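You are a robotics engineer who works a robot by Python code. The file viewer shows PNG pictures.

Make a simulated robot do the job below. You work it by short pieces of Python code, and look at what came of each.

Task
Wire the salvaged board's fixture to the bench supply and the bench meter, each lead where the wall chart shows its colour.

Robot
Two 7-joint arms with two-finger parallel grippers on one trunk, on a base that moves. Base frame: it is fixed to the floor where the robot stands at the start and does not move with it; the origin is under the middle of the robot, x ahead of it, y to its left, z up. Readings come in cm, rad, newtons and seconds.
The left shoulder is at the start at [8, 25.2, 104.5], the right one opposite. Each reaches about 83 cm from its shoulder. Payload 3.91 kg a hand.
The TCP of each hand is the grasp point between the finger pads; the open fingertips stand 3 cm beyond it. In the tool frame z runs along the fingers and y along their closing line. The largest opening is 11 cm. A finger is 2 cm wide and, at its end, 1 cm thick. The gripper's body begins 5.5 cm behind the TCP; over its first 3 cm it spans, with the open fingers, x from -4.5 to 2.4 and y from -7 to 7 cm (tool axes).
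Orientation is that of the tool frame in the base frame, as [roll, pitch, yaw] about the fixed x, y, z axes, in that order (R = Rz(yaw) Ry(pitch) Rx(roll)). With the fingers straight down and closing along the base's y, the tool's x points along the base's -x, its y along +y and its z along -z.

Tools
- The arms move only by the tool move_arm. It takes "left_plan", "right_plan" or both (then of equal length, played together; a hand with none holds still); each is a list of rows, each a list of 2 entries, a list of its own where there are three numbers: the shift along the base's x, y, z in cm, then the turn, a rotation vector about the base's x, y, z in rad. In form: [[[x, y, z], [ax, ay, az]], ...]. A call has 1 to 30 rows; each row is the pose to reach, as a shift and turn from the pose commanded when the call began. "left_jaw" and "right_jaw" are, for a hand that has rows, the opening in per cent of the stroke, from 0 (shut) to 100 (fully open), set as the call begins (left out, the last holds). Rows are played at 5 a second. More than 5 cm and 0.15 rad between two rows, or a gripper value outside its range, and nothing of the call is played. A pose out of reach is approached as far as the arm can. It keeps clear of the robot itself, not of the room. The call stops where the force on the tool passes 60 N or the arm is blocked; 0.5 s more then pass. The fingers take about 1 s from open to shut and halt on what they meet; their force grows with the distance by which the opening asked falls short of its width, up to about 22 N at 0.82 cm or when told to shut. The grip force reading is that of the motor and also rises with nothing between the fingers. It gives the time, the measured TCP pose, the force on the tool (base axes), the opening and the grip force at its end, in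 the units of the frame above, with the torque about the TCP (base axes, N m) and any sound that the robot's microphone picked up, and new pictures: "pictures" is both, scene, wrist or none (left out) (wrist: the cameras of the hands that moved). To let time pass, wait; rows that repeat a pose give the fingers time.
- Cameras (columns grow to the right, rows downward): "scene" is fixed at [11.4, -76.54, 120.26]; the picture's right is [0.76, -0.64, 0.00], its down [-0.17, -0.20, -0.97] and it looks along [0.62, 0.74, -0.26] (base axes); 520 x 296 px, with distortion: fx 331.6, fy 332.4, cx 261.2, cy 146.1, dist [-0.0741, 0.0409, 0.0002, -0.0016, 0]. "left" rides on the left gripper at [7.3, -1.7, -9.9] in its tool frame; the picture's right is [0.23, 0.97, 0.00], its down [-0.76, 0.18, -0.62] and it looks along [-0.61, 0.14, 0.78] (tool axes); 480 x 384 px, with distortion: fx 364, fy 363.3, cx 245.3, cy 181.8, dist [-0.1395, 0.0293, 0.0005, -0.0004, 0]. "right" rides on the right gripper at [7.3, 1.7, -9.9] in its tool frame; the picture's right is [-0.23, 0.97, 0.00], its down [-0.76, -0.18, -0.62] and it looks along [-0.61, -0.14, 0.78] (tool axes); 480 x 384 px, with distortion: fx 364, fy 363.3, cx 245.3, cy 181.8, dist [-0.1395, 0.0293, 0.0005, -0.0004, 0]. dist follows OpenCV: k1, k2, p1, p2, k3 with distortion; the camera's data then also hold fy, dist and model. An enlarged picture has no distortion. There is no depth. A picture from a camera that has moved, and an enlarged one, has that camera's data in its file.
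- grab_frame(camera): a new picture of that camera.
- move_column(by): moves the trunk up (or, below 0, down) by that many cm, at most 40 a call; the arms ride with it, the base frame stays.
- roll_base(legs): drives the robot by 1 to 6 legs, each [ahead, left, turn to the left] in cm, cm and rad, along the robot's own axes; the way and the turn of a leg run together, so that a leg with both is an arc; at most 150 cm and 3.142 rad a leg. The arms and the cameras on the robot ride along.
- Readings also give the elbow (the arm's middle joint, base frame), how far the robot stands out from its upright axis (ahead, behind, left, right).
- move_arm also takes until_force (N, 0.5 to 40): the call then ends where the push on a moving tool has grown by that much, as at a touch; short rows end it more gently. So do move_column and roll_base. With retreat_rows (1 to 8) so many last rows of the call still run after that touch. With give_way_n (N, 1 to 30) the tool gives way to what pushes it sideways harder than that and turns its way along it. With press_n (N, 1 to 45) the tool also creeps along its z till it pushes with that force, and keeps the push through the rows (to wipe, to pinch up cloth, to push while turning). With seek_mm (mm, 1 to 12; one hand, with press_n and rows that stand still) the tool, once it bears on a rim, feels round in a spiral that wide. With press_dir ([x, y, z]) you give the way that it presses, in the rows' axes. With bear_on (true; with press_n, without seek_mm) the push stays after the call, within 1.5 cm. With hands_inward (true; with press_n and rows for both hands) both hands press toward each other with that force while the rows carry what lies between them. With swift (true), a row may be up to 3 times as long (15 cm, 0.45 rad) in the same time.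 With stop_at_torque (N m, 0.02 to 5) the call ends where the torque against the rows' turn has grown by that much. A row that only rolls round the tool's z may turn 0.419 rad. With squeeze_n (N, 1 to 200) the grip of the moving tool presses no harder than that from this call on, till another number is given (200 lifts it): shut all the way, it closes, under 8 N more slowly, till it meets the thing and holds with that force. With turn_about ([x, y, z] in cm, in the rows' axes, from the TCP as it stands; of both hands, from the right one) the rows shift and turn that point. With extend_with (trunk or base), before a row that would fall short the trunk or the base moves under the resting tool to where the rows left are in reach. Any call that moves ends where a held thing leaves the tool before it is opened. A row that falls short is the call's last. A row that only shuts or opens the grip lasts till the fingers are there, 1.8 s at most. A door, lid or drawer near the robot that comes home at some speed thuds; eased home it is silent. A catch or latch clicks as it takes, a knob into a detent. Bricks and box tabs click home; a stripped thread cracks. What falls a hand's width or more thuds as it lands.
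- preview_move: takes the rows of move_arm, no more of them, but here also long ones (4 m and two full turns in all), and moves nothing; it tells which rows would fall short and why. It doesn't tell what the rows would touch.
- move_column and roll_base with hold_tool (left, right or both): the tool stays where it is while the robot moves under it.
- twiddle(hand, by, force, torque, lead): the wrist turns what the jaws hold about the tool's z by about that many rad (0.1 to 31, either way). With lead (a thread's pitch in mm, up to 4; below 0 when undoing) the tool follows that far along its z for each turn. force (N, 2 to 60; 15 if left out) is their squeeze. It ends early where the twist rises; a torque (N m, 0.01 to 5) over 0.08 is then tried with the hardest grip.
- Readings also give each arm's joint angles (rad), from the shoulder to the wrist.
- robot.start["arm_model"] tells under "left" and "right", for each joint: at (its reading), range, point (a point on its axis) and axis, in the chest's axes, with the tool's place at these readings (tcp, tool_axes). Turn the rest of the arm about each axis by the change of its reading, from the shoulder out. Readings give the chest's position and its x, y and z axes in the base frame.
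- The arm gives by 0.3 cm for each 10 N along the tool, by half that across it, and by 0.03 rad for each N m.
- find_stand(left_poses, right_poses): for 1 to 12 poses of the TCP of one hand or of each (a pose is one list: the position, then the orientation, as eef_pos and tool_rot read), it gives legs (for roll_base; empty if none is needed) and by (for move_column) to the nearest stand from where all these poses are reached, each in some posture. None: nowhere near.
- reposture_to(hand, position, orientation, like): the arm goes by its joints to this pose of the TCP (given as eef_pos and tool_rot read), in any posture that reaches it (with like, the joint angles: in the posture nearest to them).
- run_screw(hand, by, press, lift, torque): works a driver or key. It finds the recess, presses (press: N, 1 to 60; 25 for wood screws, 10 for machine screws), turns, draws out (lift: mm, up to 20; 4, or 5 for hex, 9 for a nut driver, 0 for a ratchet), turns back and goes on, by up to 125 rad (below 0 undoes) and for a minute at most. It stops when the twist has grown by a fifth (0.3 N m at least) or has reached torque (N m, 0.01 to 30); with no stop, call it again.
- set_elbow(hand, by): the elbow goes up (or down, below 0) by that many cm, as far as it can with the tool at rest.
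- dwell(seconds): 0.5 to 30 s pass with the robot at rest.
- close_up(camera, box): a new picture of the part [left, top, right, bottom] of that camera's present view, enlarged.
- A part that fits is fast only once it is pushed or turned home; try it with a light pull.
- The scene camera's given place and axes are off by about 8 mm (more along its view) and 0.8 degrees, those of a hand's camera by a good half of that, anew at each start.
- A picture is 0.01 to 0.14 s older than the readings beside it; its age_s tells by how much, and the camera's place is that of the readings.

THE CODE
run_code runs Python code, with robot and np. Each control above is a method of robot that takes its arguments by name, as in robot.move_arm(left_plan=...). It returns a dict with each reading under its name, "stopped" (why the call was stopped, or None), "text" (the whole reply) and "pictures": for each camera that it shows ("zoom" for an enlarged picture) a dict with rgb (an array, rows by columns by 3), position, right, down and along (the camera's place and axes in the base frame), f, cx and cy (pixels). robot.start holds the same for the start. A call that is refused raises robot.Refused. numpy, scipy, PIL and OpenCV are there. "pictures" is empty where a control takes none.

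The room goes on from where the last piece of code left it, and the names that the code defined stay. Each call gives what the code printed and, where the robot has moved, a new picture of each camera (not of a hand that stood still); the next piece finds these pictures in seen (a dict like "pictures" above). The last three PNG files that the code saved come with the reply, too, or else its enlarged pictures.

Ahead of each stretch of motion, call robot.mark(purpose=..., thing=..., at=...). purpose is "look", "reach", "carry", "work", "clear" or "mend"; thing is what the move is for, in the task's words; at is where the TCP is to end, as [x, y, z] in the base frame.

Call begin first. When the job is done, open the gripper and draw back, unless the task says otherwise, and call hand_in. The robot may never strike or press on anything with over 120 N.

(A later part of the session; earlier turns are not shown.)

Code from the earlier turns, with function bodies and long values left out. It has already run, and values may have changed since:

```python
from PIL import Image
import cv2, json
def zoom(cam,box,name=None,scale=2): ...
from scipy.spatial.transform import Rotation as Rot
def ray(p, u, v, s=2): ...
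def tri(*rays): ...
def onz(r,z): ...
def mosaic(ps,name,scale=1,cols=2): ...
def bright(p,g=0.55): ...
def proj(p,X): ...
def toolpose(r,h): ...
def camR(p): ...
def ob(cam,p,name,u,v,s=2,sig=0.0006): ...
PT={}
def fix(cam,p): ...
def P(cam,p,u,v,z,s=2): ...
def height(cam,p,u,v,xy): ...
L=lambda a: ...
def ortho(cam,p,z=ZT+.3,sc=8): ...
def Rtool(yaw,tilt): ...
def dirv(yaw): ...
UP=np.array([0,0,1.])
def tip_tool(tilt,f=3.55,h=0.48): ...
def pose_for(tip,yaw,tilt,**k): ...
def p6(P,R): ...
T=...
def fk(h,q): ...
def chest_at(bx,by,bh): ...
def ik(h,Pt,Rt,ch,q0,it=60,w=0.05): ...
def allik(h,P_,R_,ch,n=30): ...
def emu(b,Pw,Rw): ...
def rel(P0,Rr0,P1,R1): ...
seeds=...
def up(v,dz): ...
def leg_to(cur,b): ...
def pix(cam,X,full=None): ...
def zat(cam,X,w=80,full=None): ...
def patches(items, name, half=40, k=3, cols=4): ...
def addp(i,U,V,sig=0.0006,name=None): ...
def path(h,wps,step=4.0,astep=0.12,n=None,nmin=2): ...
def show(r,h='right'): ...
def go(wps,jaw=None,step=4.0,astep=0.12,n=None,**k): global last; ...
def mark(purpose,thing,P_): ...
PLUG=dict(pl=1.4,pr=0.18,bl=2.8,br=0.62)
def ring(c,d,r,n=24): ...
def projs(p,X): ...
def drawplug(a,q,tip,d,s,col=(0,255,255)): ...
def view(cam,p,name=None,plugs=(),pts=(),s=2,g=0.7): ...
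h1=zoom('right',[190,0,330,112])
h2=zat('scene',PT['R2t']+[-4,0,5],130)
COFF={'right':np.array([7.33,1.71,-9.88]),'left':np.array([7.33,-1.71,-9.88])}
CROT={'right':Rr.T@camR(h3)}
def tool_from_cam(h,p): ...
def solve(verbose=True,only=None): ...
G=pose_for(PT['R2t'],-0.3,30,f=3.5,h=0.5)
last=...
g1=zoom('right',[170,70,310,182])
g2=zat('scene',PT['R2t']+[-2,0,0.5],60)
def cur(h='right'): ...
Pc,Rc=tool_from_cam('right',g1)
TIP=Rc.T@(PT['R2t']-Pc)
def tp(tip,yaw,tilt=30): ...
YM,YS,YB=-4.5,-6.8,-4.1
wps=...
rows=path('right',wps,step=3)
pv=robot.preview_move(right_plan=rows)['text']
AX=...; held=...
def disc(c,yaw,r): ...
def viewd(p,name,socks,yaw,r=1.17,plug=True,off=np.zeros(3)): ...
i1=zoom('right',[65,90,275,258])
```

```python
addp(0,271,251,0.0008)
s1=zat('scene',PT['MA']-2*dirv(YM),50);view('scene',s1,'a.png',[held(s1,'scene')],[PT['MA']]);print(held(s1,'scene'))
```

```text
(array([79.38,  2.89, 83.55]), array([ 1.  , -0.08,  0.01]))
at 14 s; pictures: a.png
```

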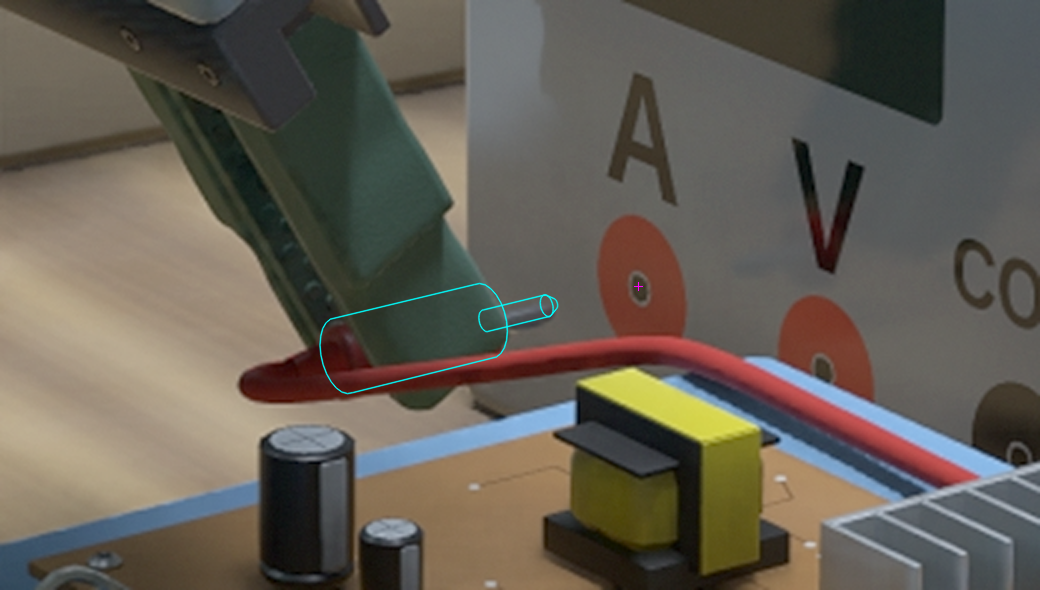

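```python
def push(d,gap,depth,corr=np.zeros(3),uf=8,fine=0.13,rot=np.zeros(3)):
    global last
    s=list(np.linspace(0,gap-0.25,max(2,int(np.ceil((gap-0.25)/0.4))+1))[1:]) if gap>0.4 else []
    n0=max(1,len(s));a=s[-1] if s else 0
    s+=list(np.linspace(a,gap+depth,int(np.ceil((gap+depth-a)/fine))+1)[1:])
    rows=[[[float(x) for x in d*v+np.array(corr)*min(1,(i+1)/n0)],[float(x) for x in np.array(rot)*min(1,(i+1)/n0)]] for i,v in enumerate(s)]
    last=robot.move_arm(right_plan=rows,until_force=uf);show(last)
def report(n,yaw):
    t,a=held(None,'scene');e=t-PT[n];print('tip rel. socket: depth %.2f side %.2f up %.2f'%(e@dirv(yaw),e@dirv(yaw+90),e[2]))
mark('work','red lead into meter A',cur()[0]+3.05*dirv(YM))
push(dirv(YM),1.72,1.35,[0,0.06,0]);report('MA',YM)
s1=zat('scene',PT['MA']-2*dirv(YM),50);view('scene',s1,'a.png',[held(s1,'scene')],[PT['MA']])
i1=zoom('right',[45,90,275,274]);viewd(i1,'b.png',['MA','MV','MC'],YM,1.2)
```

```text
t 17.6 stop stopped in row 17 (right hand): the force on the tool changed by as much as was asked; the commanded pose now lies on the row's line, as far along as the tool got pos [77.82, 2.94, 86.07] rot [-3.139, 0.52, 3.06] F [-1.0, -2.8, 1.1] M [-0.06, 0.01, -0.02] w 1.08 gf 22.0 q [-0.599, 2.466, 0.974, 1.794, -1.897, 1.091, -1.621] el [55.34, -21.76, 113.4]
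   | right joints allow a turn about the tool's z of: [4.712, -1.396]
   | stopped in row 17 (right hand): the force on the tool changed by as much as was asked; the commanded pose now lies on the row's line, as far along as the tool got
tip rel. socket: depth 1.08 side -0.10 up 0.00
at 18 s; pictures: scene, right, a.png, b.png
```

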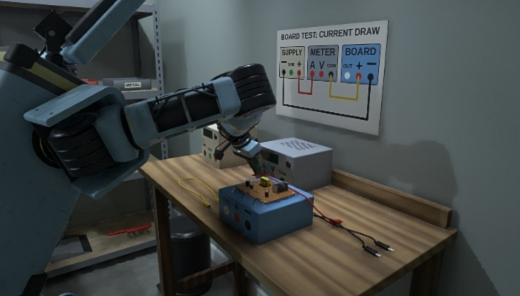

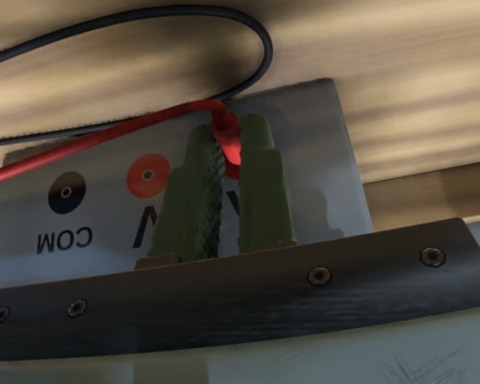

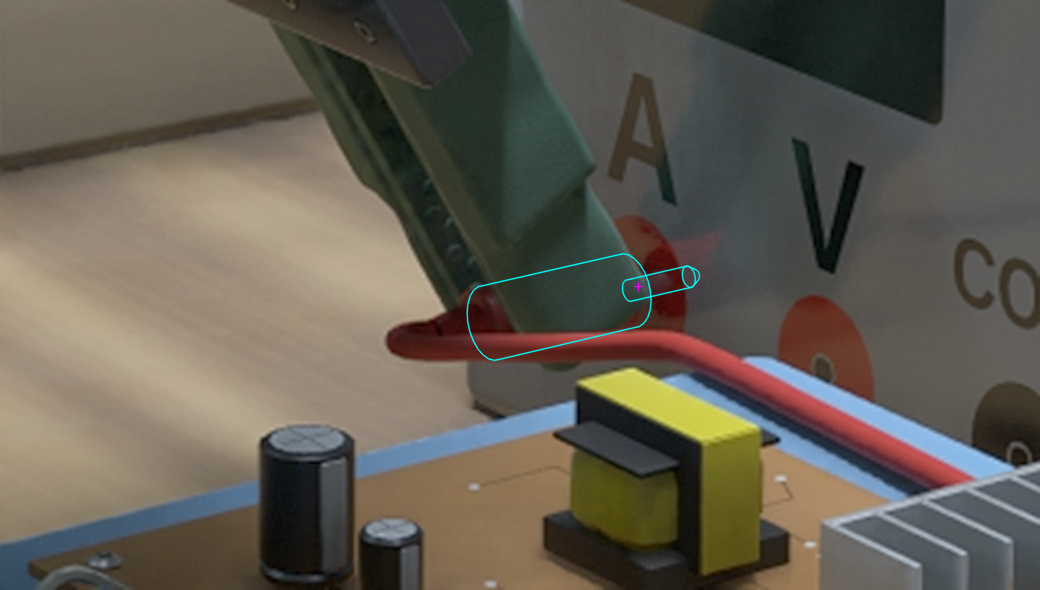

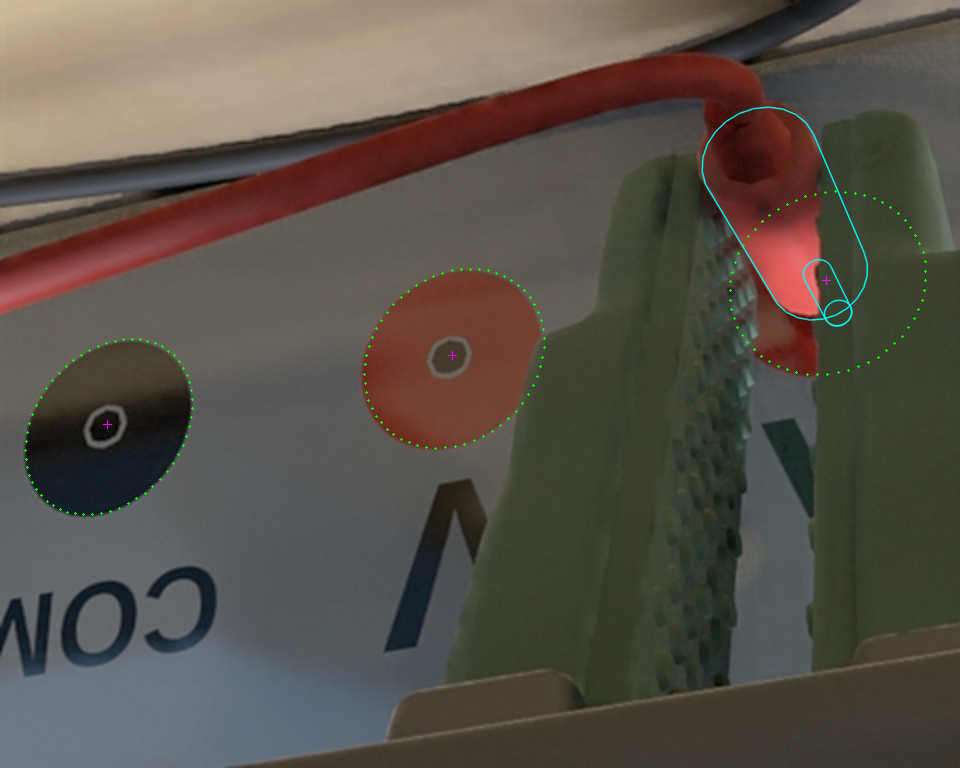

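```python
def closeup(n,yaw,name):
    i=zoom('right',[190,100,290,180]);viewd(i,name,[n],yaw,1.2);return i
c0=closeup('MA',YM,'a.png')
push(dirv(YM),0,0.7,[0,-0.03,0],uf=15,fine=0.1);report('MA',YM)
c1=closeup('MA',YM,'b.png')
s1=zat('scene',PT['MA']-2*dirv(YM),50);view('scene',s1,'c.png',[held(s1,'scene')],[PT['MA']]);
```

```text
t 19.3 stop None pos [78.17, 3.11, 86.06] rot [-3.14, 0.519, 3.064] F [-9.6, -2.5, 0.6] M [-0.06, 0.2, -0.01] w 1.08 gf 21.8 q [-0.6, 2.47, 0.972, 1.78, -1.89, 1.084, -1.635] el [55.3, -21.5, 113.58]
   | right joints allow a turn about the tool's z of: [4.712, -1.396]
tip rel. socket: depth 1.35 side 0.07 up -0.04
at 19 s; pictures: scene, right, a.png, b.png, c.png
```

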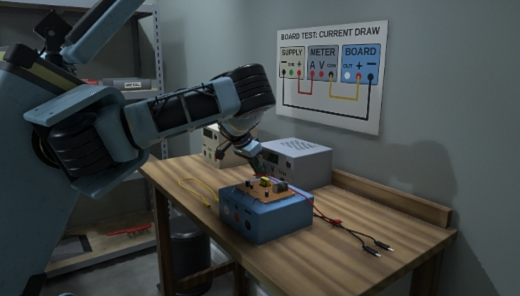

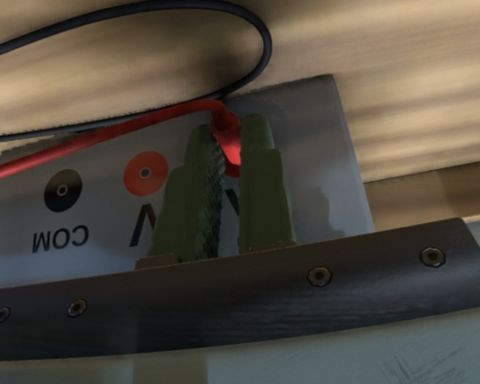

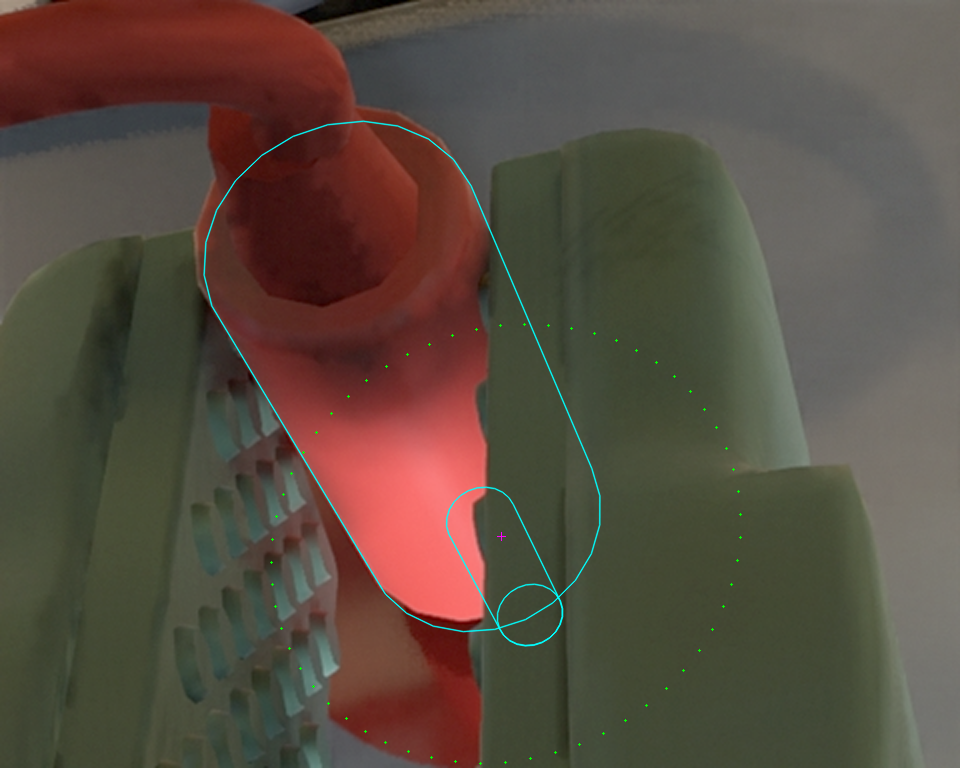

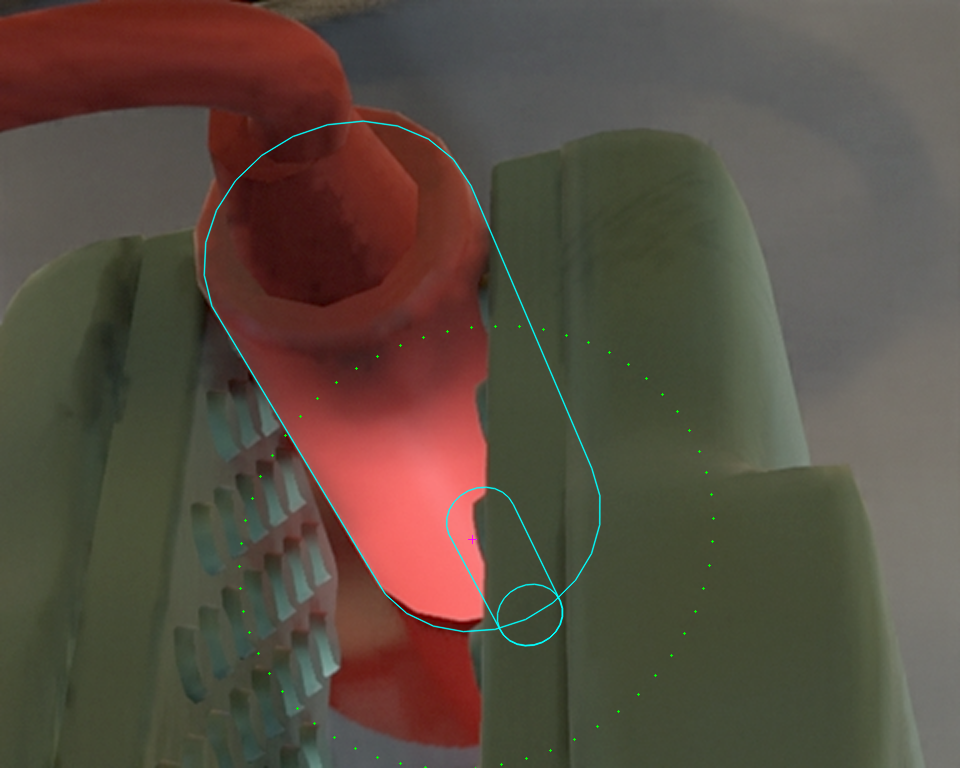

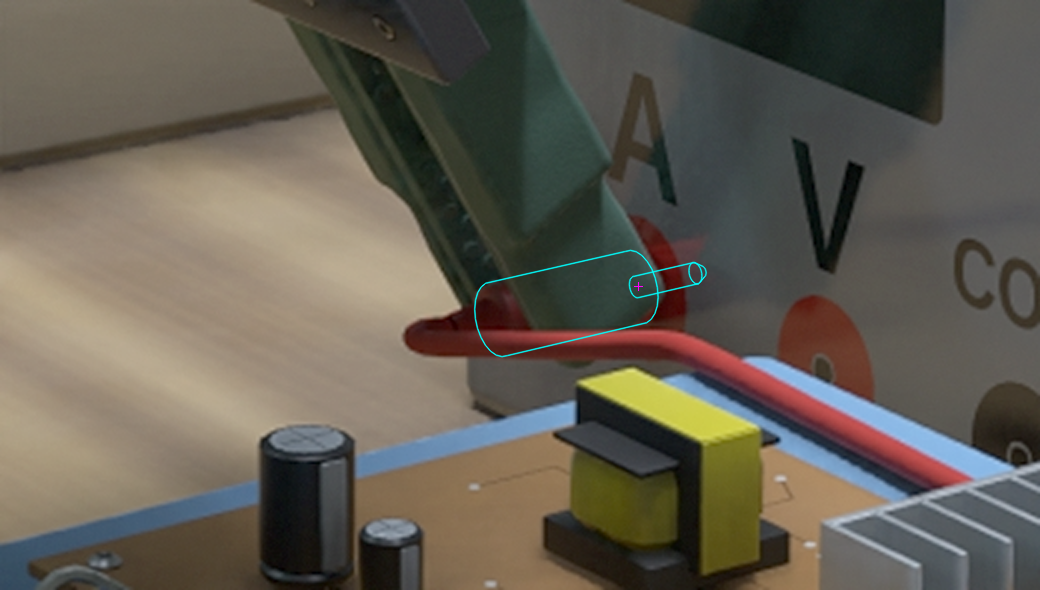

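```python
box=[235,153,285,181]
def shift(a,b,roi):
    x0,y0,x1,y1=roi
    A=cv2.cvtColor(a['rgb'],cv2.COLOR_RGB2GRAY).astype('f');B=cv2.cvtColor(b['rgb'],cv2.COLOR_RGB2GRAY).astype('f')
    A=cv2.resize(A,None,fx=3,fy=3,interpolation=cv2.INTER_CUBIC);B=cv2.resize(B,None,fx=3,fy=3,interpolation=cv2.INTER_CUBIC)
    m=cv2.matchTemplate(B,A[3*y0:3*y1,3*x0:3*x1],cv2.TM_CCOEFF_NORMED);_,v,_,l=cv2.minMaxLoc(m)
    return np.array(l)/3-[x0,y0],round(v,2)
push(dirv(YM),0,0.4,uf=9,fine=0.1);report('MA',YM)
s2=zat('scene',PT['MA']-2*dirv(YM),50);view('scene',s2,'c.png',[held(s2,'scene')],[PT['MA']]);
print('finger px',shift(s1,s2,(250,60,305,110)),'meter px',shift(s1,s2,(380,60,450,140)),'cm/px',110/s2['f'])
c2=closeup('MA',YM,'b.png')
```

```text
t 20.4 stop None pos [78.39, 2.96, 85.99] rot [-3.141, 0.518, 3.065] F [-14.2, -1.7, 0.7] M [-0.04, 0.29, -0.02] w 1.08 gf 22.1 q [-0.602, 2.473, 0.972, 1.766, -1.881, 1.079, -1.648] el [55.33, -21.69, 113.24]
   | right joints allow a turn about the tool's z of: [4.712, -1.396]
   | heard: snap
tip rel. socket: depth 1.60 side -0.08 up -0.06
finger px (array([ 4.67, -1.  ]), 0.98) meter px (array([ 0.  , -0.33]), 0.99) cm/px 0.031947026022304835
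at 20 s; pictures: scene, c.png, b.png
```

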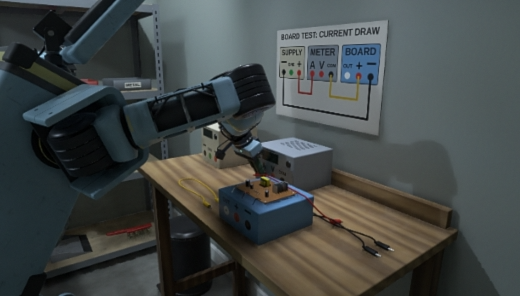

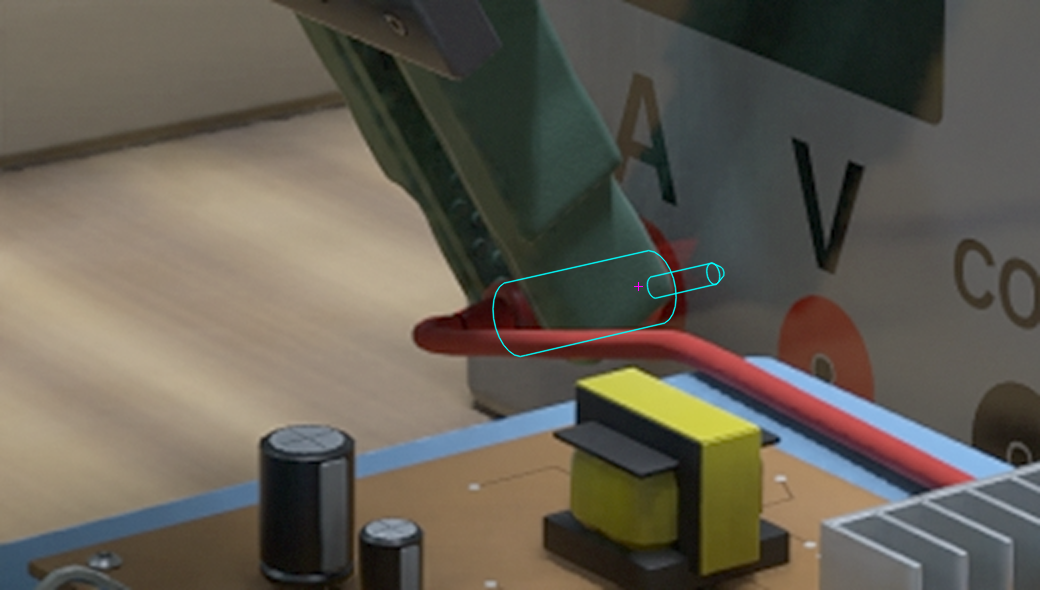

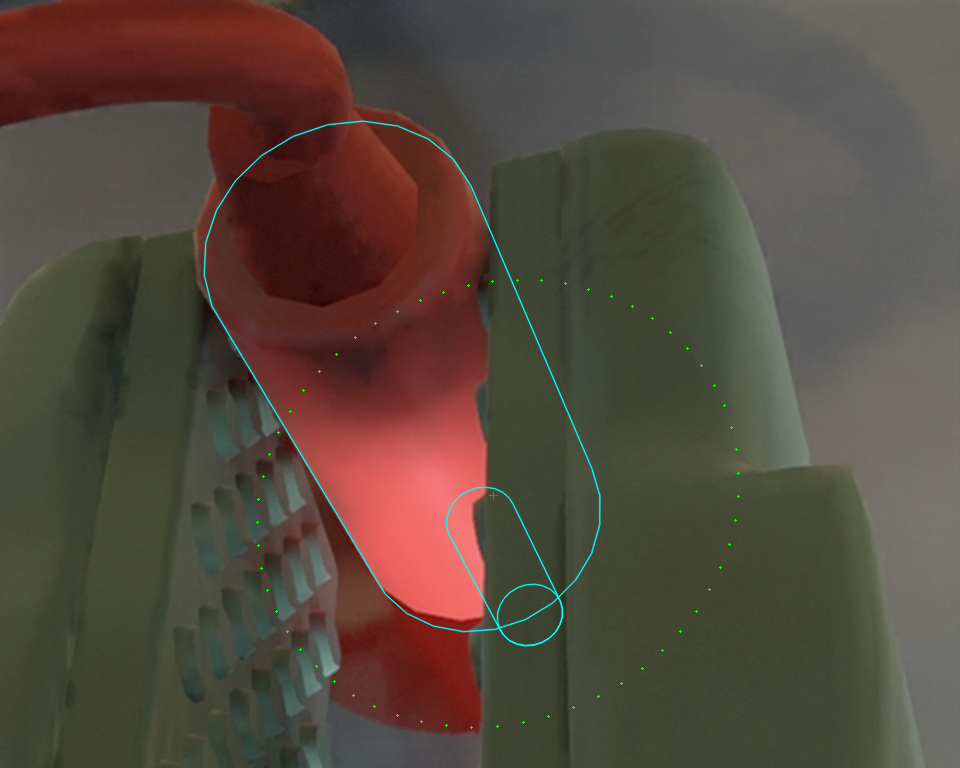

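```python
def pull(d,dist,n=3):
    global last
    rows=[[[float(x) for x in -d*dist*(i+1)/n],[0,0,0]] for i in range(n)]
    last=robot.move_arm(right_plan=rows);show(last);print('axial force',np.array(last['right_force'])@d)
mark('work','red lead in meter A, light pull',cur()[0])
pull(dirv(YM),0.78);report('MA',YM)
s3=zat('scene',PT['MA']-2*dirv(YM),50)
print('finger px',shift(s2,s3,(250,60,305,110)),'meter px',shift(s2,s3,(380,60,450,140)))
k1=zoom('scene',[350,232,410,266],'a.png')
k2=zoom('scene',[300,198,370,238],'b.png')
```

```text
t 21.2 stop None pos [78.36, 2.97, 85.95] rot [-3.141, 0.53, 3.062] F [1.3, -2.1, 1.7] M [-0.07, -0.07, -0.04] w 1.08 gf 22.1 q [-0.599, 2.47, 0.967, 1.784, -1.904, 1.08, -1.621] el [55.3, -21.71, 113.37]
   | right joints allow a turn about the tool's z of: [4.712, -1.396]
axial force 1.4607566348815408
tip rel. socket: depth 1.60 side -0.04 up -0.05
finger px (array([-1.67,  1.33]), 0.98) meter px (array([0., 0.]), 0.99)
at 21 s; pictures: scene, a.png, b.png
```

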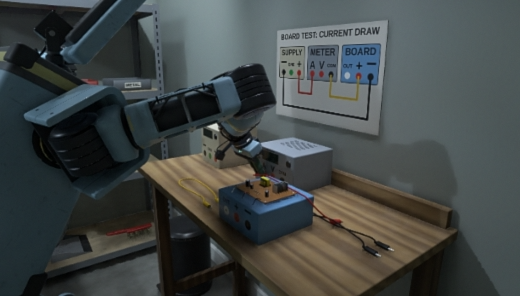

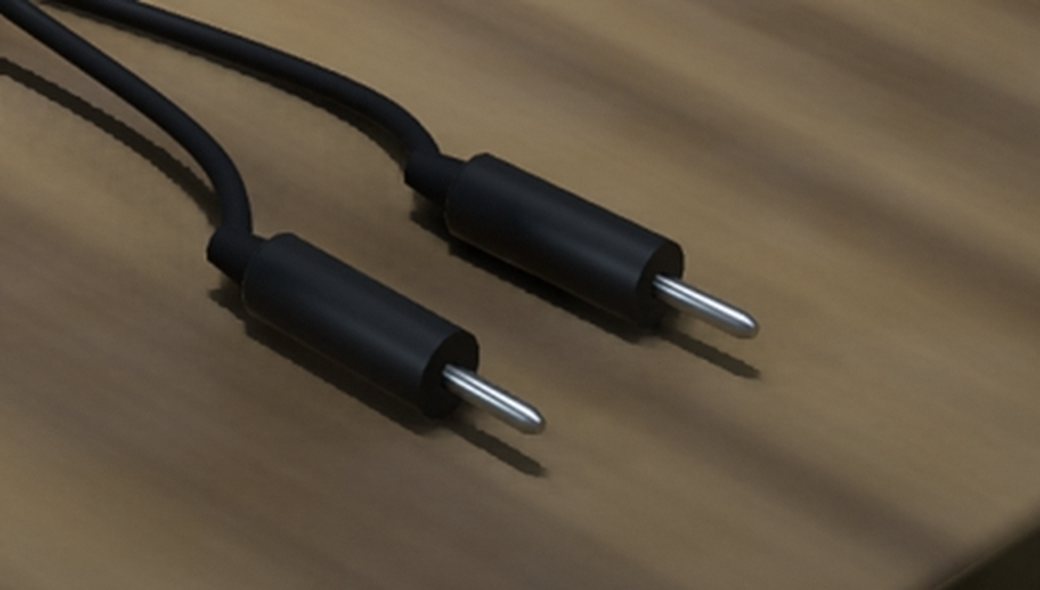

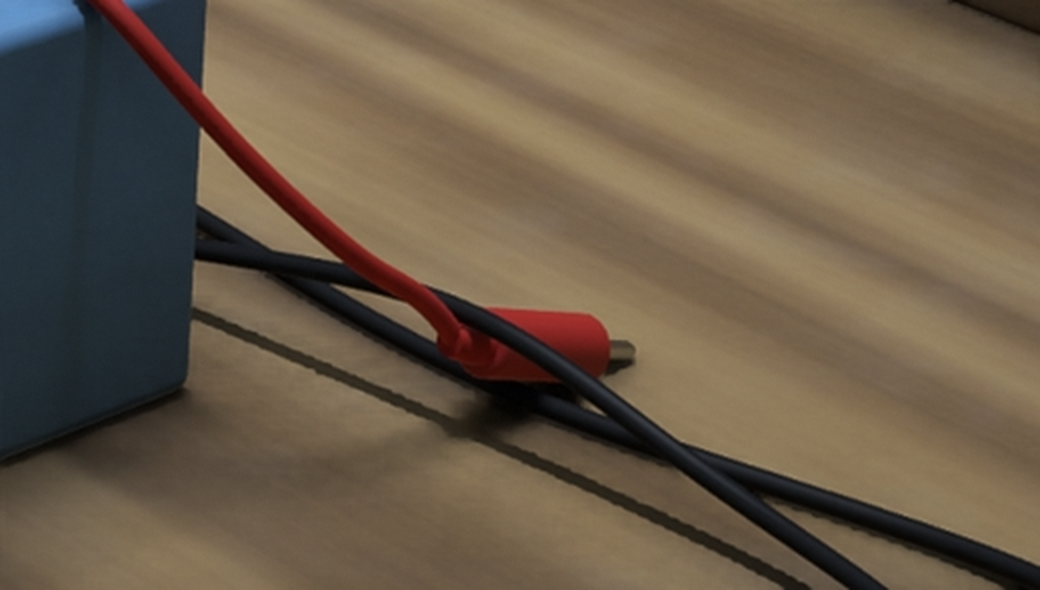

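```python
def plug_from(cam,p,tipuv,rearuv,z=80.6):
    t=P(cam,p,*tipuv,z);e=P(cam,p,*rearuv,z);d=t-e;y=np.degrees(np.arctan2(d[1],d[0]));print('tip',t,'len %.2f yaw %.1f'%(np.linalg.norm(d),y));return t,y
K1=plug_from('scene',k1,(542,425),(216,246));K2=plug_from('scene',k1,(757,329),(413,170))
Pn,Rn=cur();upP=Pn+np.array([-6,-1,15.5])
mark('clear','red lead in meter A',upP)
last=robot.move_arm(right_plan=[[[0,0,0],[0,0,0]]],right_jaw=27);show(last)
go([(Pn-5*Rn[:,2],Rn),(upP,Rtool(-12,22))])
a1=zat('scene',PT['MA']-2*dirv(YM),60);view('scene',a1,'a.png',[(PT['MA']+1.35*dirv(YM),dirv(YM))])
ch=(np.array(last['chest position']),np.array(last['chest axes']).T)
GK=pose_for(K1[0],K1[1],30,f=3.5,h=0.5);HK=up(GK,14)
qB=ik('right',*HK,ch,seeds['K2']);print(qB)
qa=np.array(last['right_joint angles'])
for s in np.linspace(0,1,9):
    p,R,pts,ax=fk('right',qa+(qB[0]-qa)*s);print(ch[0]+ch[1]@p,ch[1]@R[:,2],ch[0]+ch[1]@pts[3])
print(ik('right',*T['S-'],ch,seeds['S-']))
```

```text
tip [ 70.42 -47.09  80.6 ] len 4.94 yaw -95.3
tip [ 74.5  -47.76  80.6 ] len 4.92 yaw -90.7
t 21.8 stop None pos [78.23, 3.09, 86.12] rot [3.141, 0.532, 3.061] F [0.5, -0.2, -0.9] M [0.03, -0.03, 0.01] w 3.0 gf 0.1 q [-0.597, 2.471, 0.967, 1.789, -1.909, 1.08, -1.616] el [55.21, -21.76, 113.39]
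   | left_mean force: [-0.22, 0.19, 0.26]
   | right_mean force: [0.85, -0.95, 0.45]
   | right joints allow a turn about the tool's z of: [4.712, -1.396]
t 23.5 stop None pos [72.13, 1.92, 101.38] rot [-3.141, 0.375, 2.936] F [0.0, -0.9, -1.3] M [0.02, 0.03, -0.02] w 3.0 gf 0.0 q [-0.307, 2.416, 1.11, 1.824, -1.457, 1.421, -1.717] el [51.04, -24.01, 120.27]
   | right joints allow a turn about the tool's z of: [4.712, -1.222]
(array([ 2.31,  1.36, -1.49,  1.4 , -2.11,  1.95, -1.39]), np.float64(2.2748467065386707e-14), np.float64(0.05817572134933169), array([ 42.02, -38.03, 106.38]), np.float64(52.861161228474266))
[ 72.27   1.95 101.39] [ 0.36 -0.08 -0.93] [ 51.13 -23.88 120.39]
[ 74.99 -13.05 107.81] [ 0.44 -0.3  -0.85] [ 44.78 -29.05 123.26]
[ 72.77 -27.51 111.56] [ 0.39 -0.45 -0.8 ] [ 38.51 -33.79 122.84]
[ 68.21 -39.04 110.8 ] [ 0.29 -0.5  -0.82] [ 33.68 -37.63 119.64]
[ 64.35 -46.19 106.22] [ 0.18 -0.47 -0.87] [ 31.25 -40.2  114.8 ]
[ 63.04 -48.81 100.3 ] [ 0.08 -0.41 -0.91] [ 31.56 -41.36 109.82]
[ 64.44 -47.99  95.77] [ 0.01 -0.37 -0.93] [ 34.18 -41.17 106.15]
[ 67.52 -45.48  94.48] [-0.03 -0.39 -0.92] [ 38.12 -39.93 104.87]
[ 70.81 -42.97  97.2 ] [-0.05 -0.5  -0.87] [ 42.02 -38.03 106.38]
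(array([ 2.19, -0.27, -1.74,  0.79, -1.94,  1.39, -1.69]), np.float64(9.565974336450906e-15), np.float64(0.13524500708317688), array([ 53.96,   9.17, 105.17]), np.float64(61.43935762339573))
at 23 s; pictures: scene, right, a.png
```

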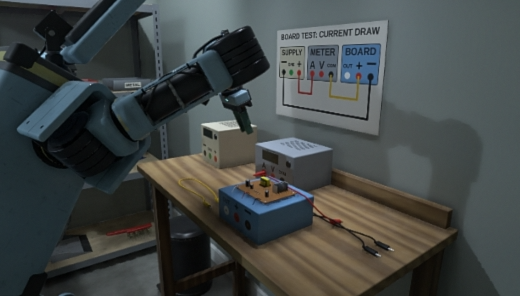

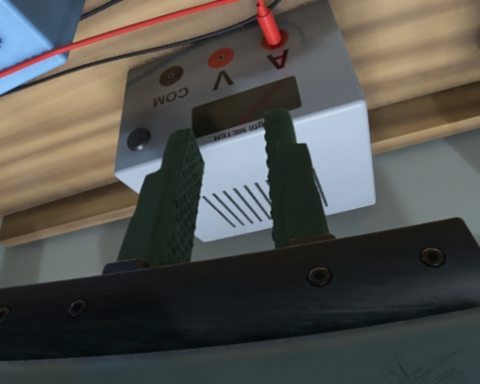

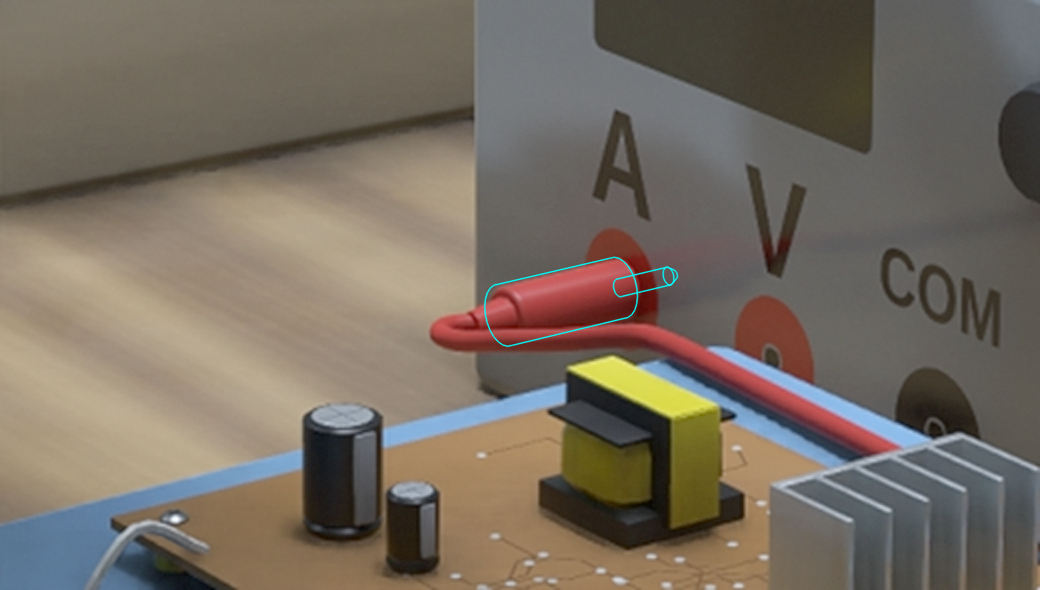

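```python
Ph,Rh=tool_from_cam('right',h1);Rc_=camR(h1);c=np.array(h1['position'])
a=view('scene',h2,None,pts=[c]+[c+Rc_@np.array([sx*1.25,sy*1.25,z]) for sx in (1,-1) for sy in (1,-1) for z in (0,-2.5)],g=0.5)
Image.fromarray(a).save('a.png')
for tl in (30,26):
    Pk,Rk=pose_for(K1[0],K1[1],tl,f=3.5,h=0.5)
    print(np.array([Pk+Rk@(COFF['right']+CROT['right']@np.array([sx*1.25,sy*1.25,z])) for sx in (1,-1) for sy in (1,-1) for z in (0,-2.5)]).T)
patches([('right','MV'),('right','MC')],'b.png',half=80,k=2,cols=2)
```

```text
[[ 74.48  75.05  75.    75.57  72.1   72.67  72.62  73.19]
 [-32.67 -30.42 -31.84 -29.59 -31.95 -29.7  -31.13 -28.88]
 [ 89.38  90.32  87.08  88.01  89.1   90.03  86.8   87.73]]
[[ 74.42  74.98  74.96  75.51  72.04  72.6   72.58  73.14]
 [-33.34 -31.16 -32.36 -30.18 -32.6  -30.43 -31.62 -29.44]
 [ 90.14  91.23  87.91  89.    89.9   90.99  87.66  88.75]]
at 23 s; pictures: a.png, b.png
```

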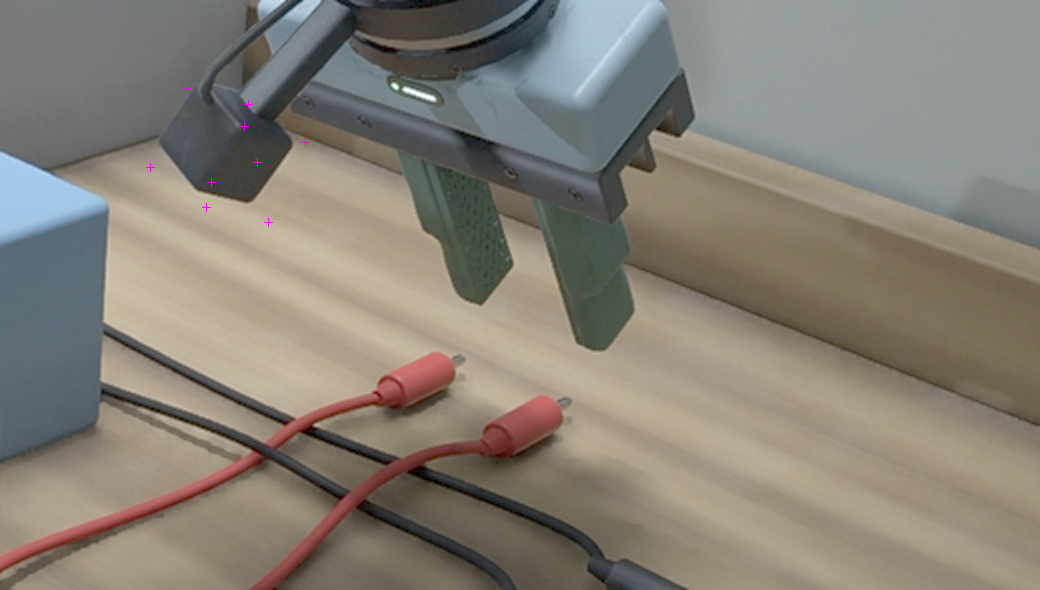

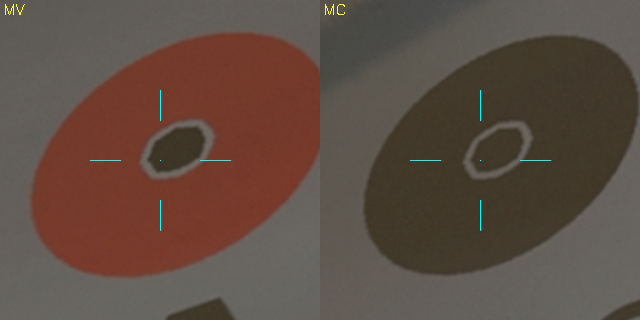

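```python
addp(0,177,149,0.0008);addp(1,498,150,0.0008)
TL=27
GK=pose_for(K1[0],K1[1],TL,f=3.5,h=0.5);HK=(GK[0]+10*UP-1.0*dirv(K1[1]),Rtool(K1[1],15))
qB=ik('right',*HK,ch,seeds['K2']);print(qB)
mark('reach','black lead',HK[0]);pp=p6(*HK)
last=robot.reposture_to(hand='right',position=pp[:3],orientation=pp[3:],like=[float(x) for x in qB[0]]);show(last)
F=robot.grab_frame(camera='right')['pictures']['right']
hk=zat('right',K1[0]+[2,2,0],150,F);view('right',hk,'a.png',[(K1[0],dirv(K1[1])),(K2[0],dirv(K2[1]))]);
```

```text
(array([ 2.18,  1.4 , -1.39,  1.33, -1.88,  1.83, -1.4 ]), np.float64(2.0791723739534308e-14), np.float64(0.17493546843047292), array([ 41.12, -38.55, 105.37]), np.float64(54.10321613569508))
t 29.3 stop None pos [70.98, -42.09, 93.31] rot [3.138, 0.264, 1.48] F [-0.4, -0.4, 0.6] M [0.03, 0.01, 0.03] w 3.0 gf 0.0 q [2.112, 1.395, -1.299, 1.33, -1.899, 1.845, -1.403] el [41.12, -38.56, 104.9]
at 29 s; pictures: scene, right, a.png
```

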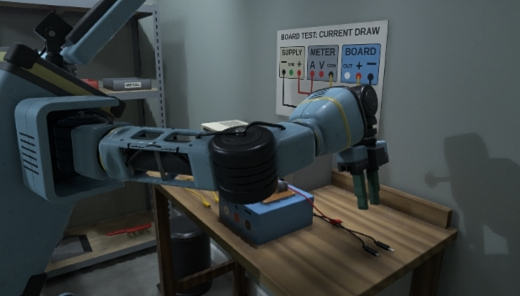

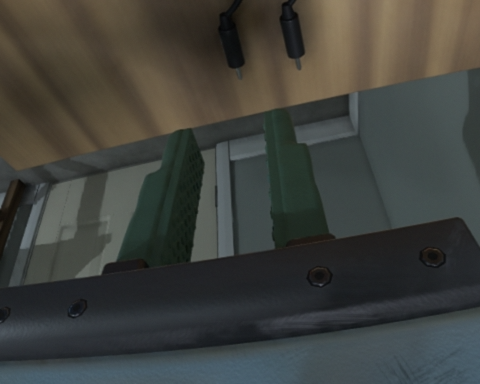

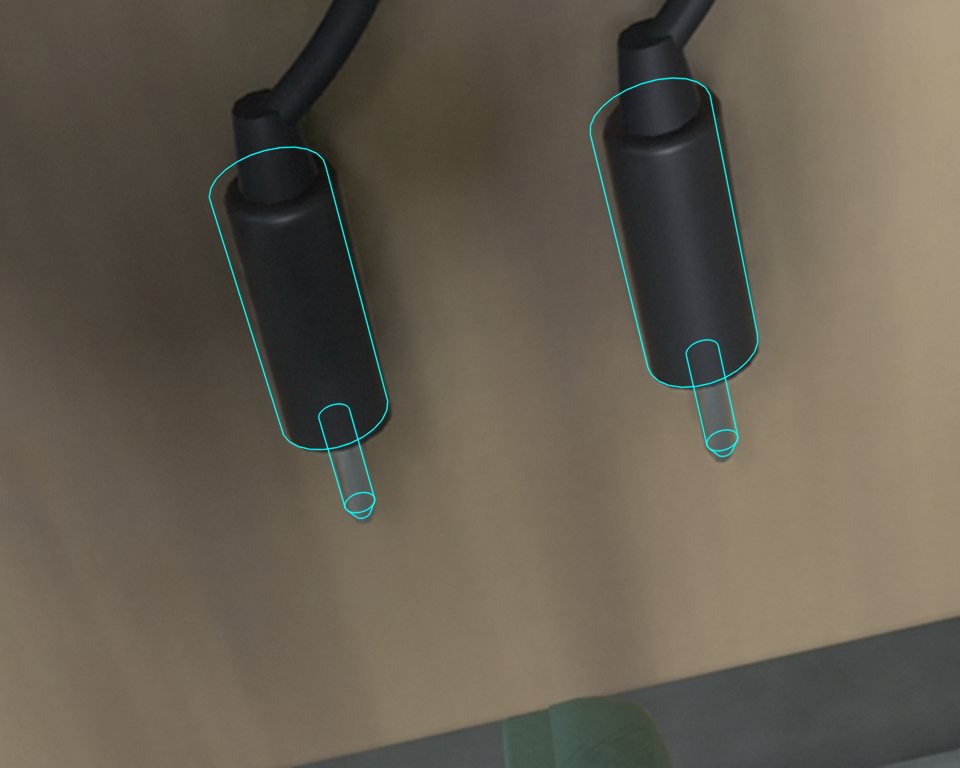

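```python
def plug_tri(p1,t1,e1,p2,t2,e2):
    t,r1=tri(ray(fix('right',p1),*t1),ray(fix('scene',p2),*t2));e,r2=tri(ray(fix('right',p1),*e1),ray(fix('scene',p2),*e2))
    d=t-e;y=np.degrees(np.arctan2(d[1],d[0]));print('tip',t,r1,'rear',e,r2,'len %.2f yaw %.1f'%(np.linalg.norm(d),y));return t,y,e
plug_tri(hk,(363,516),(254,104),k1,(542,425),(222,246));plug_tri(hk,(723,453),(643,35),k1,(757,329),(418,169))
K1=plug_from('right',hk,(363,516),(254,104));K2=plug_from('right',hk,(723,453),(643,35))
GK=pose_for(K1[0],K1[1],TL,f=3.55,h=0.5)
TIP=tip_tool(TL,3.55,0.5);AX=Rtool(0,TL).T@np.array([1,0,0.])
def carryK(): return [tp(K1[0]+[1.5,1,7],-92,22),tp([79,-32,100],-62,12),tp([82,-10,105],-35,16),tp([80,12,102],-18,22),tp(PT['S-']-3*dirv(YS)+[0,-4,10],YS,TL),tp(PT['S-']-1.8*dirv(YS)+[0,0,3],YS,TL),tp(PT['S-']-1.5*dirv(YS),YS,TL)]
Pn,Rn=cur()
print(robot.preview_move(right_plan=[rel(Pn,Rn,*w_) for w_ in [GK]+carryK()+[tp(PT['S-']+2.4*dirv(YS),YS,TL)]])['text'])
q=last['right_joint angles']
for w_ in [GK]+carryK():
    s=ik('right',*w_,ch,q);q=s[0];print(q,'%.2f %.2f'%s[1:3],s[3],round(s[4]))
```

```text
tip [ 70.41 -47.11  80.62] [0.01, 0.01] rear [ 70.96 -42.23  80.6 ] [0.01, 0.01] len 4.91 yaw -96.4
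tip [ 74.48 -47.77  80.62] [0.0, 0.0] rear [ 74.66 -42.87  80.6 ] [0.01, 0.01] len 4.90 yaw -92.1
tip [ 70.42 -47.14  80.6 ] len 4.93 yaw -96.4
tip [ 74.49 -47.78  80.6 ] len 4.91 yaw -92.2
right hand would fall short: row 9 (row 9: the arm would meet the robot's body; short by 3.8 cm and 0.0 rad; no clear posture reaches the last pose from here; it does with the base 10.0 cm ahead and 0.0 to the left; it does with the tool turned by [0.227, -0.035, 0.122] rad about the base axes; with extend_with the robot looks for a place from which the rows are in reach)
[ 1.94  1.39 -1.46  1.4  -2.04  1.64 -1.23] 0.00 0.37 [ 41.32 -38.42 103.07] 53
[ 2.13  1.38 -1.43  1.36 -1.98  1.76 -1.4 ] 0.00 0.25 [ 41.76 -38.23 104.78] 54
[ 2.52  1.11 -1.57  1.25 -1.74  1.91 -1.77] 0.00 0.10 [ 47.88 -33.15 110.92] 55
[ 2.61  0.76 -1.63  1.34 -1.59  1.85 -1.79] 0.00 0.16 [ 53.18 -24.25 116.03] 54
[ 2.55  0.39 -1.64  1.38 -1.6   1.7  -1.66] 0.00 0.31 [ 56.7  -12.09 116.95] 53
[ 2.41 -0.1  -1.69  1.12 -1.75  1.54 -1.59] 0.00 0.30 [ 55.61   4.03 112.55] 57
[ 2.26 -0.25 -1.72  0.88 -1.85  1.46 -1.65] 0.00 0.15 [ 54.1    8.72 107.44] 60
[ 2.2  -0.26 -1.73  0.86 -1.89  1.42 -1.64] 0.00 0.15 [ 54.14   8.86 105.63] 61
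at 29 s; pictures: scene
```

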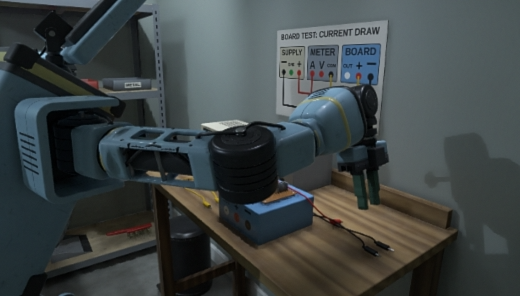

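```python
B0=(12.5,13.9,0.214)
def emu(b,Pw,Rw,b0=None):
    b0=b0 or B0;Rz=Rot.from_euler('z',b0[2]-b[2]).as_matrix()
    return Rz@(Pw-np.array([b[0],b[1],0]))+np.array([b0[0],b0[1],0]),Rz@Rw
T['R1']=pose_for([79,-35,80.6],-30,30);T['K2']=pose_for(K2[0],K2[1],3,f=3.8)
T['B-']=pose_for(PT['B-']-1.2*dirv(-4),-4,3,f=3.8);T['B+']=pose_for(PT['B+']-1.2*dirv(-4),-4,0,f=3.8)
for b in [(10.5,15.5,0.36),(9,15,0.38),(9,14,0.42),(8,15,0.42),(7,14,0.46)]:
    s1_=carryK()[2:]+[tp(PT['S-']+3*dirv(YS),YS,TL),tp([78,10,100],-15,20),up(T['R1'],10),T['R1']]
    s2_=[T['K2'],pose_for([55,-38,86],-50,3),T['B-'],up(T['B-'],14),up(T['Y2'],12),T['Y2'],T['MC'],up(T['MC'],10),up(T['Y1'],10),T['Y1'],T['B+']]
    print(b,[robot.preview_move(right_plan=[rel(Pn,Rn,*emu(b,*w_)) for w_ in s])['text'][:150] for s in (s1_,s2_)])
```

```text
(10.5, 15.5, 0.36) ['every row is in reach', 'every row is in reach']
(9, 15, 0.38) ['every row is in reach', 'every row is in reach']
(9, 14, 0.42) ['every row is in reach', 'every row is in reach']
(8, 15, 0.42) ['every row is in reach', 'every row is in reach']
(7, 14, 0.46) ['every row is in reach', 'every row is in reach']
at 29 s; pictures: scene
```

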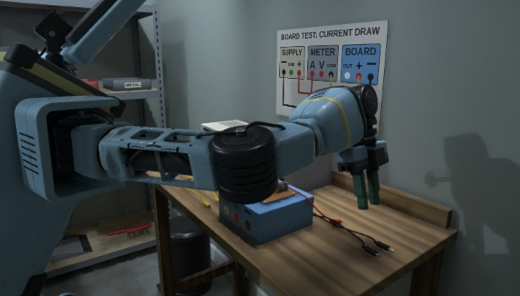

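```python
def shut():
    global last
    last=robot.move_arm(right_plan=[[[0,0,0],[0,0,0]]],right_jaw=0);show(last)
mark('reach','black lead',GK[0])
go([up(GK,3),GK],step=2.5);print(GK[0],cur()[0])
if last['stopped'] is None and abs(last['right_force'][2])<4: shut()
g1=zoom('right',[190,90,290,170]);view('right',g1,'a.png',[held(g1)],g=0.45)
g2=zat('scene',K1[0]+[0,2,0.5],50);view('scene',g2,'b.png',[(K1[0],dirv(K1[1]))],g=0.5);
```

```text
t 30.8 stop None pos [70.72, -43.1, 83.07] rot [-3.133, 0.468, 1.457] F [-0.2, -0.3, -0.4] M [-0.01, -0.02, 0.01] w 3.0 gf 0.0 q [1.904, 1.384, -1.403, 1.393, -2.042, 1.653, -1.236] el [41.05, -38.49, 102.82]
   | right joints allow a turn about the tool's z of: [4.189, -1.745]
[ 70.86 -43.14  83.23] [ 70.75 -43.1   83.13]
t 31.6 stop None pos [70.64, -43.17, 83.33] rot [-3.135, 0.468, 1.457] F [-0.7, -0.6, -0.7] M [-0.01, 0.01, 0.01] w 1.07 gf 22.3 q [1.906, 1.384, -1.403, 1.393, -2.042, 1.655, -1.236] el [41.05, -38.49, 102.82]
   | left_mean force: [-0.15, -0.06, -0.3]
   | right_mean force: [0.06, -0.02, -0.2]
   | right joints allow a turn about the tool's z of: [4.189, -1.745]
at 33 s; pictures: scene, right, a.png, b.png
```

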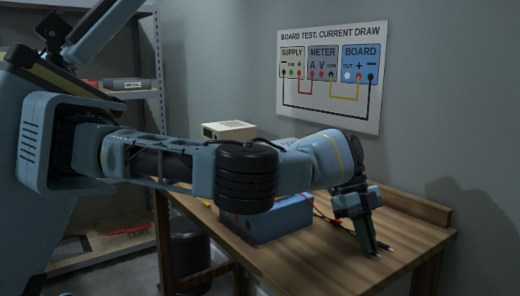

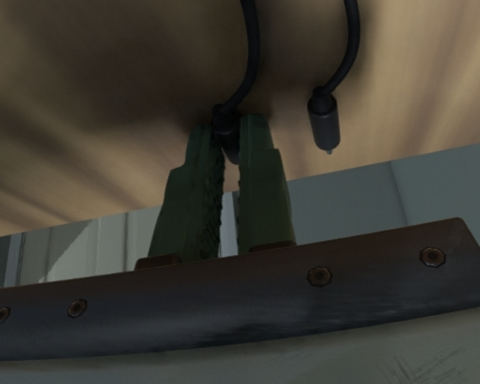

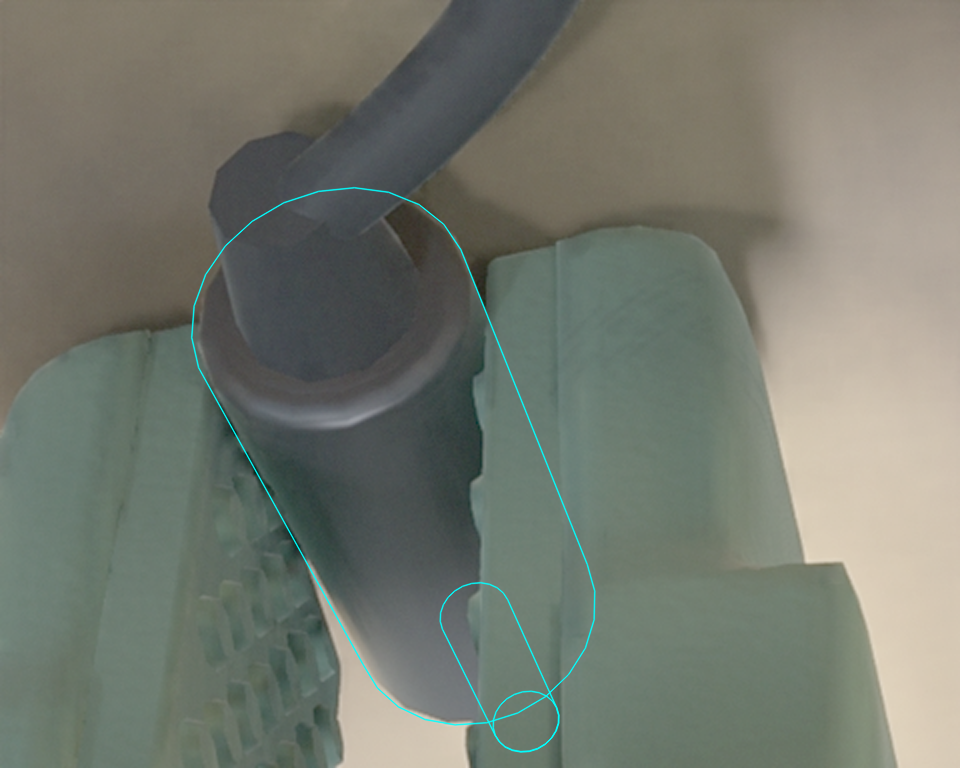

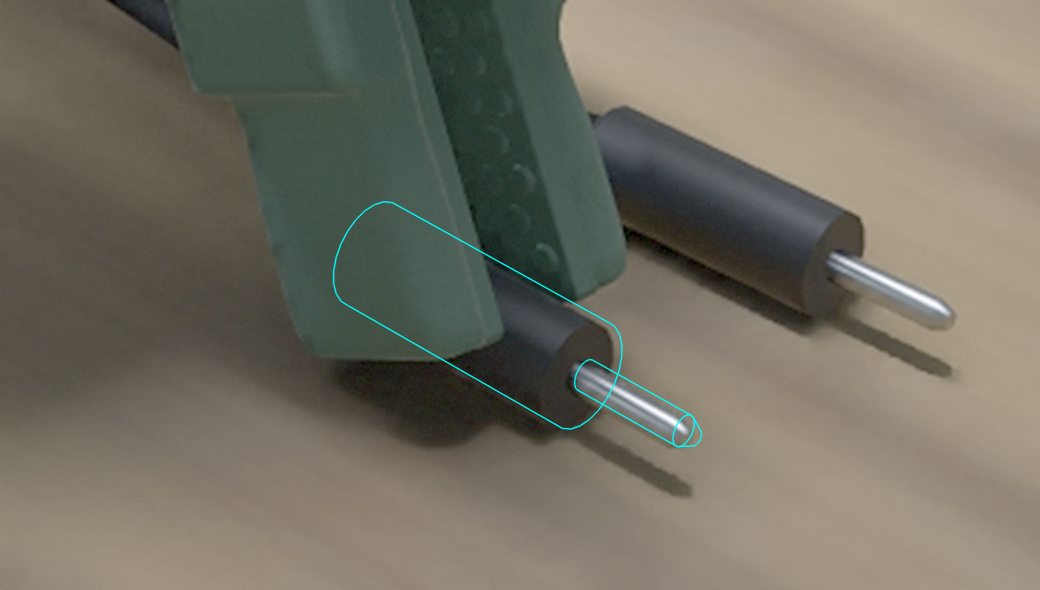

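```python
wps=[tp(K1[0]+[1.2,1.2,7],-92,22),tp([76,-36,101],-72,13)]
mark('carry','black lead',tp(PT['S-']-1.5*dirv(YS),YS,TL)[0])
go(wps,step=3.5)
if last['stopped'] is None:
    last=robot.roll_base(legs=[leg_to(B0,(9,15,0.38))]);show(last);print(last['robot x, y, heading'])
zoom('scene',[235,130,420,270],'a.png');k2=zoom('scene',[300,198,370,238],'b.png')
```

```text
t 36.0 stop None pos [75.29, -32.82, 104.51] rot [3.137, 0.231, 1.883] F [0.0, -0.2, -0.4] M [-0.03, 0.02, 0.02] w 1.07 gf 21.8 q [2.452, 1.169, -1.408, 1.265, -1.845, 2.009, -1.679] el [46.48, -34.84, 109.72]
   | right joints allow a turn about the tool's z of: [4.538, -1.222]
t 37.7 stop None pos [78.65, -20.88, 104.43] rot [3.138, 0.23, 2.048] F [0.1, 0.1, -0.1] M [0.03, 0.0, 0.05] w 1.07 gf 21.8 q [2.45, 1.171, -1.407, 1.267, -1.845, 2.009, -1.677] el [50.67, -27.55, 109.64]
[9.35, 15.24, 0.379]
at 38 s; pictures: scene, right, left, a.png, b.png
```

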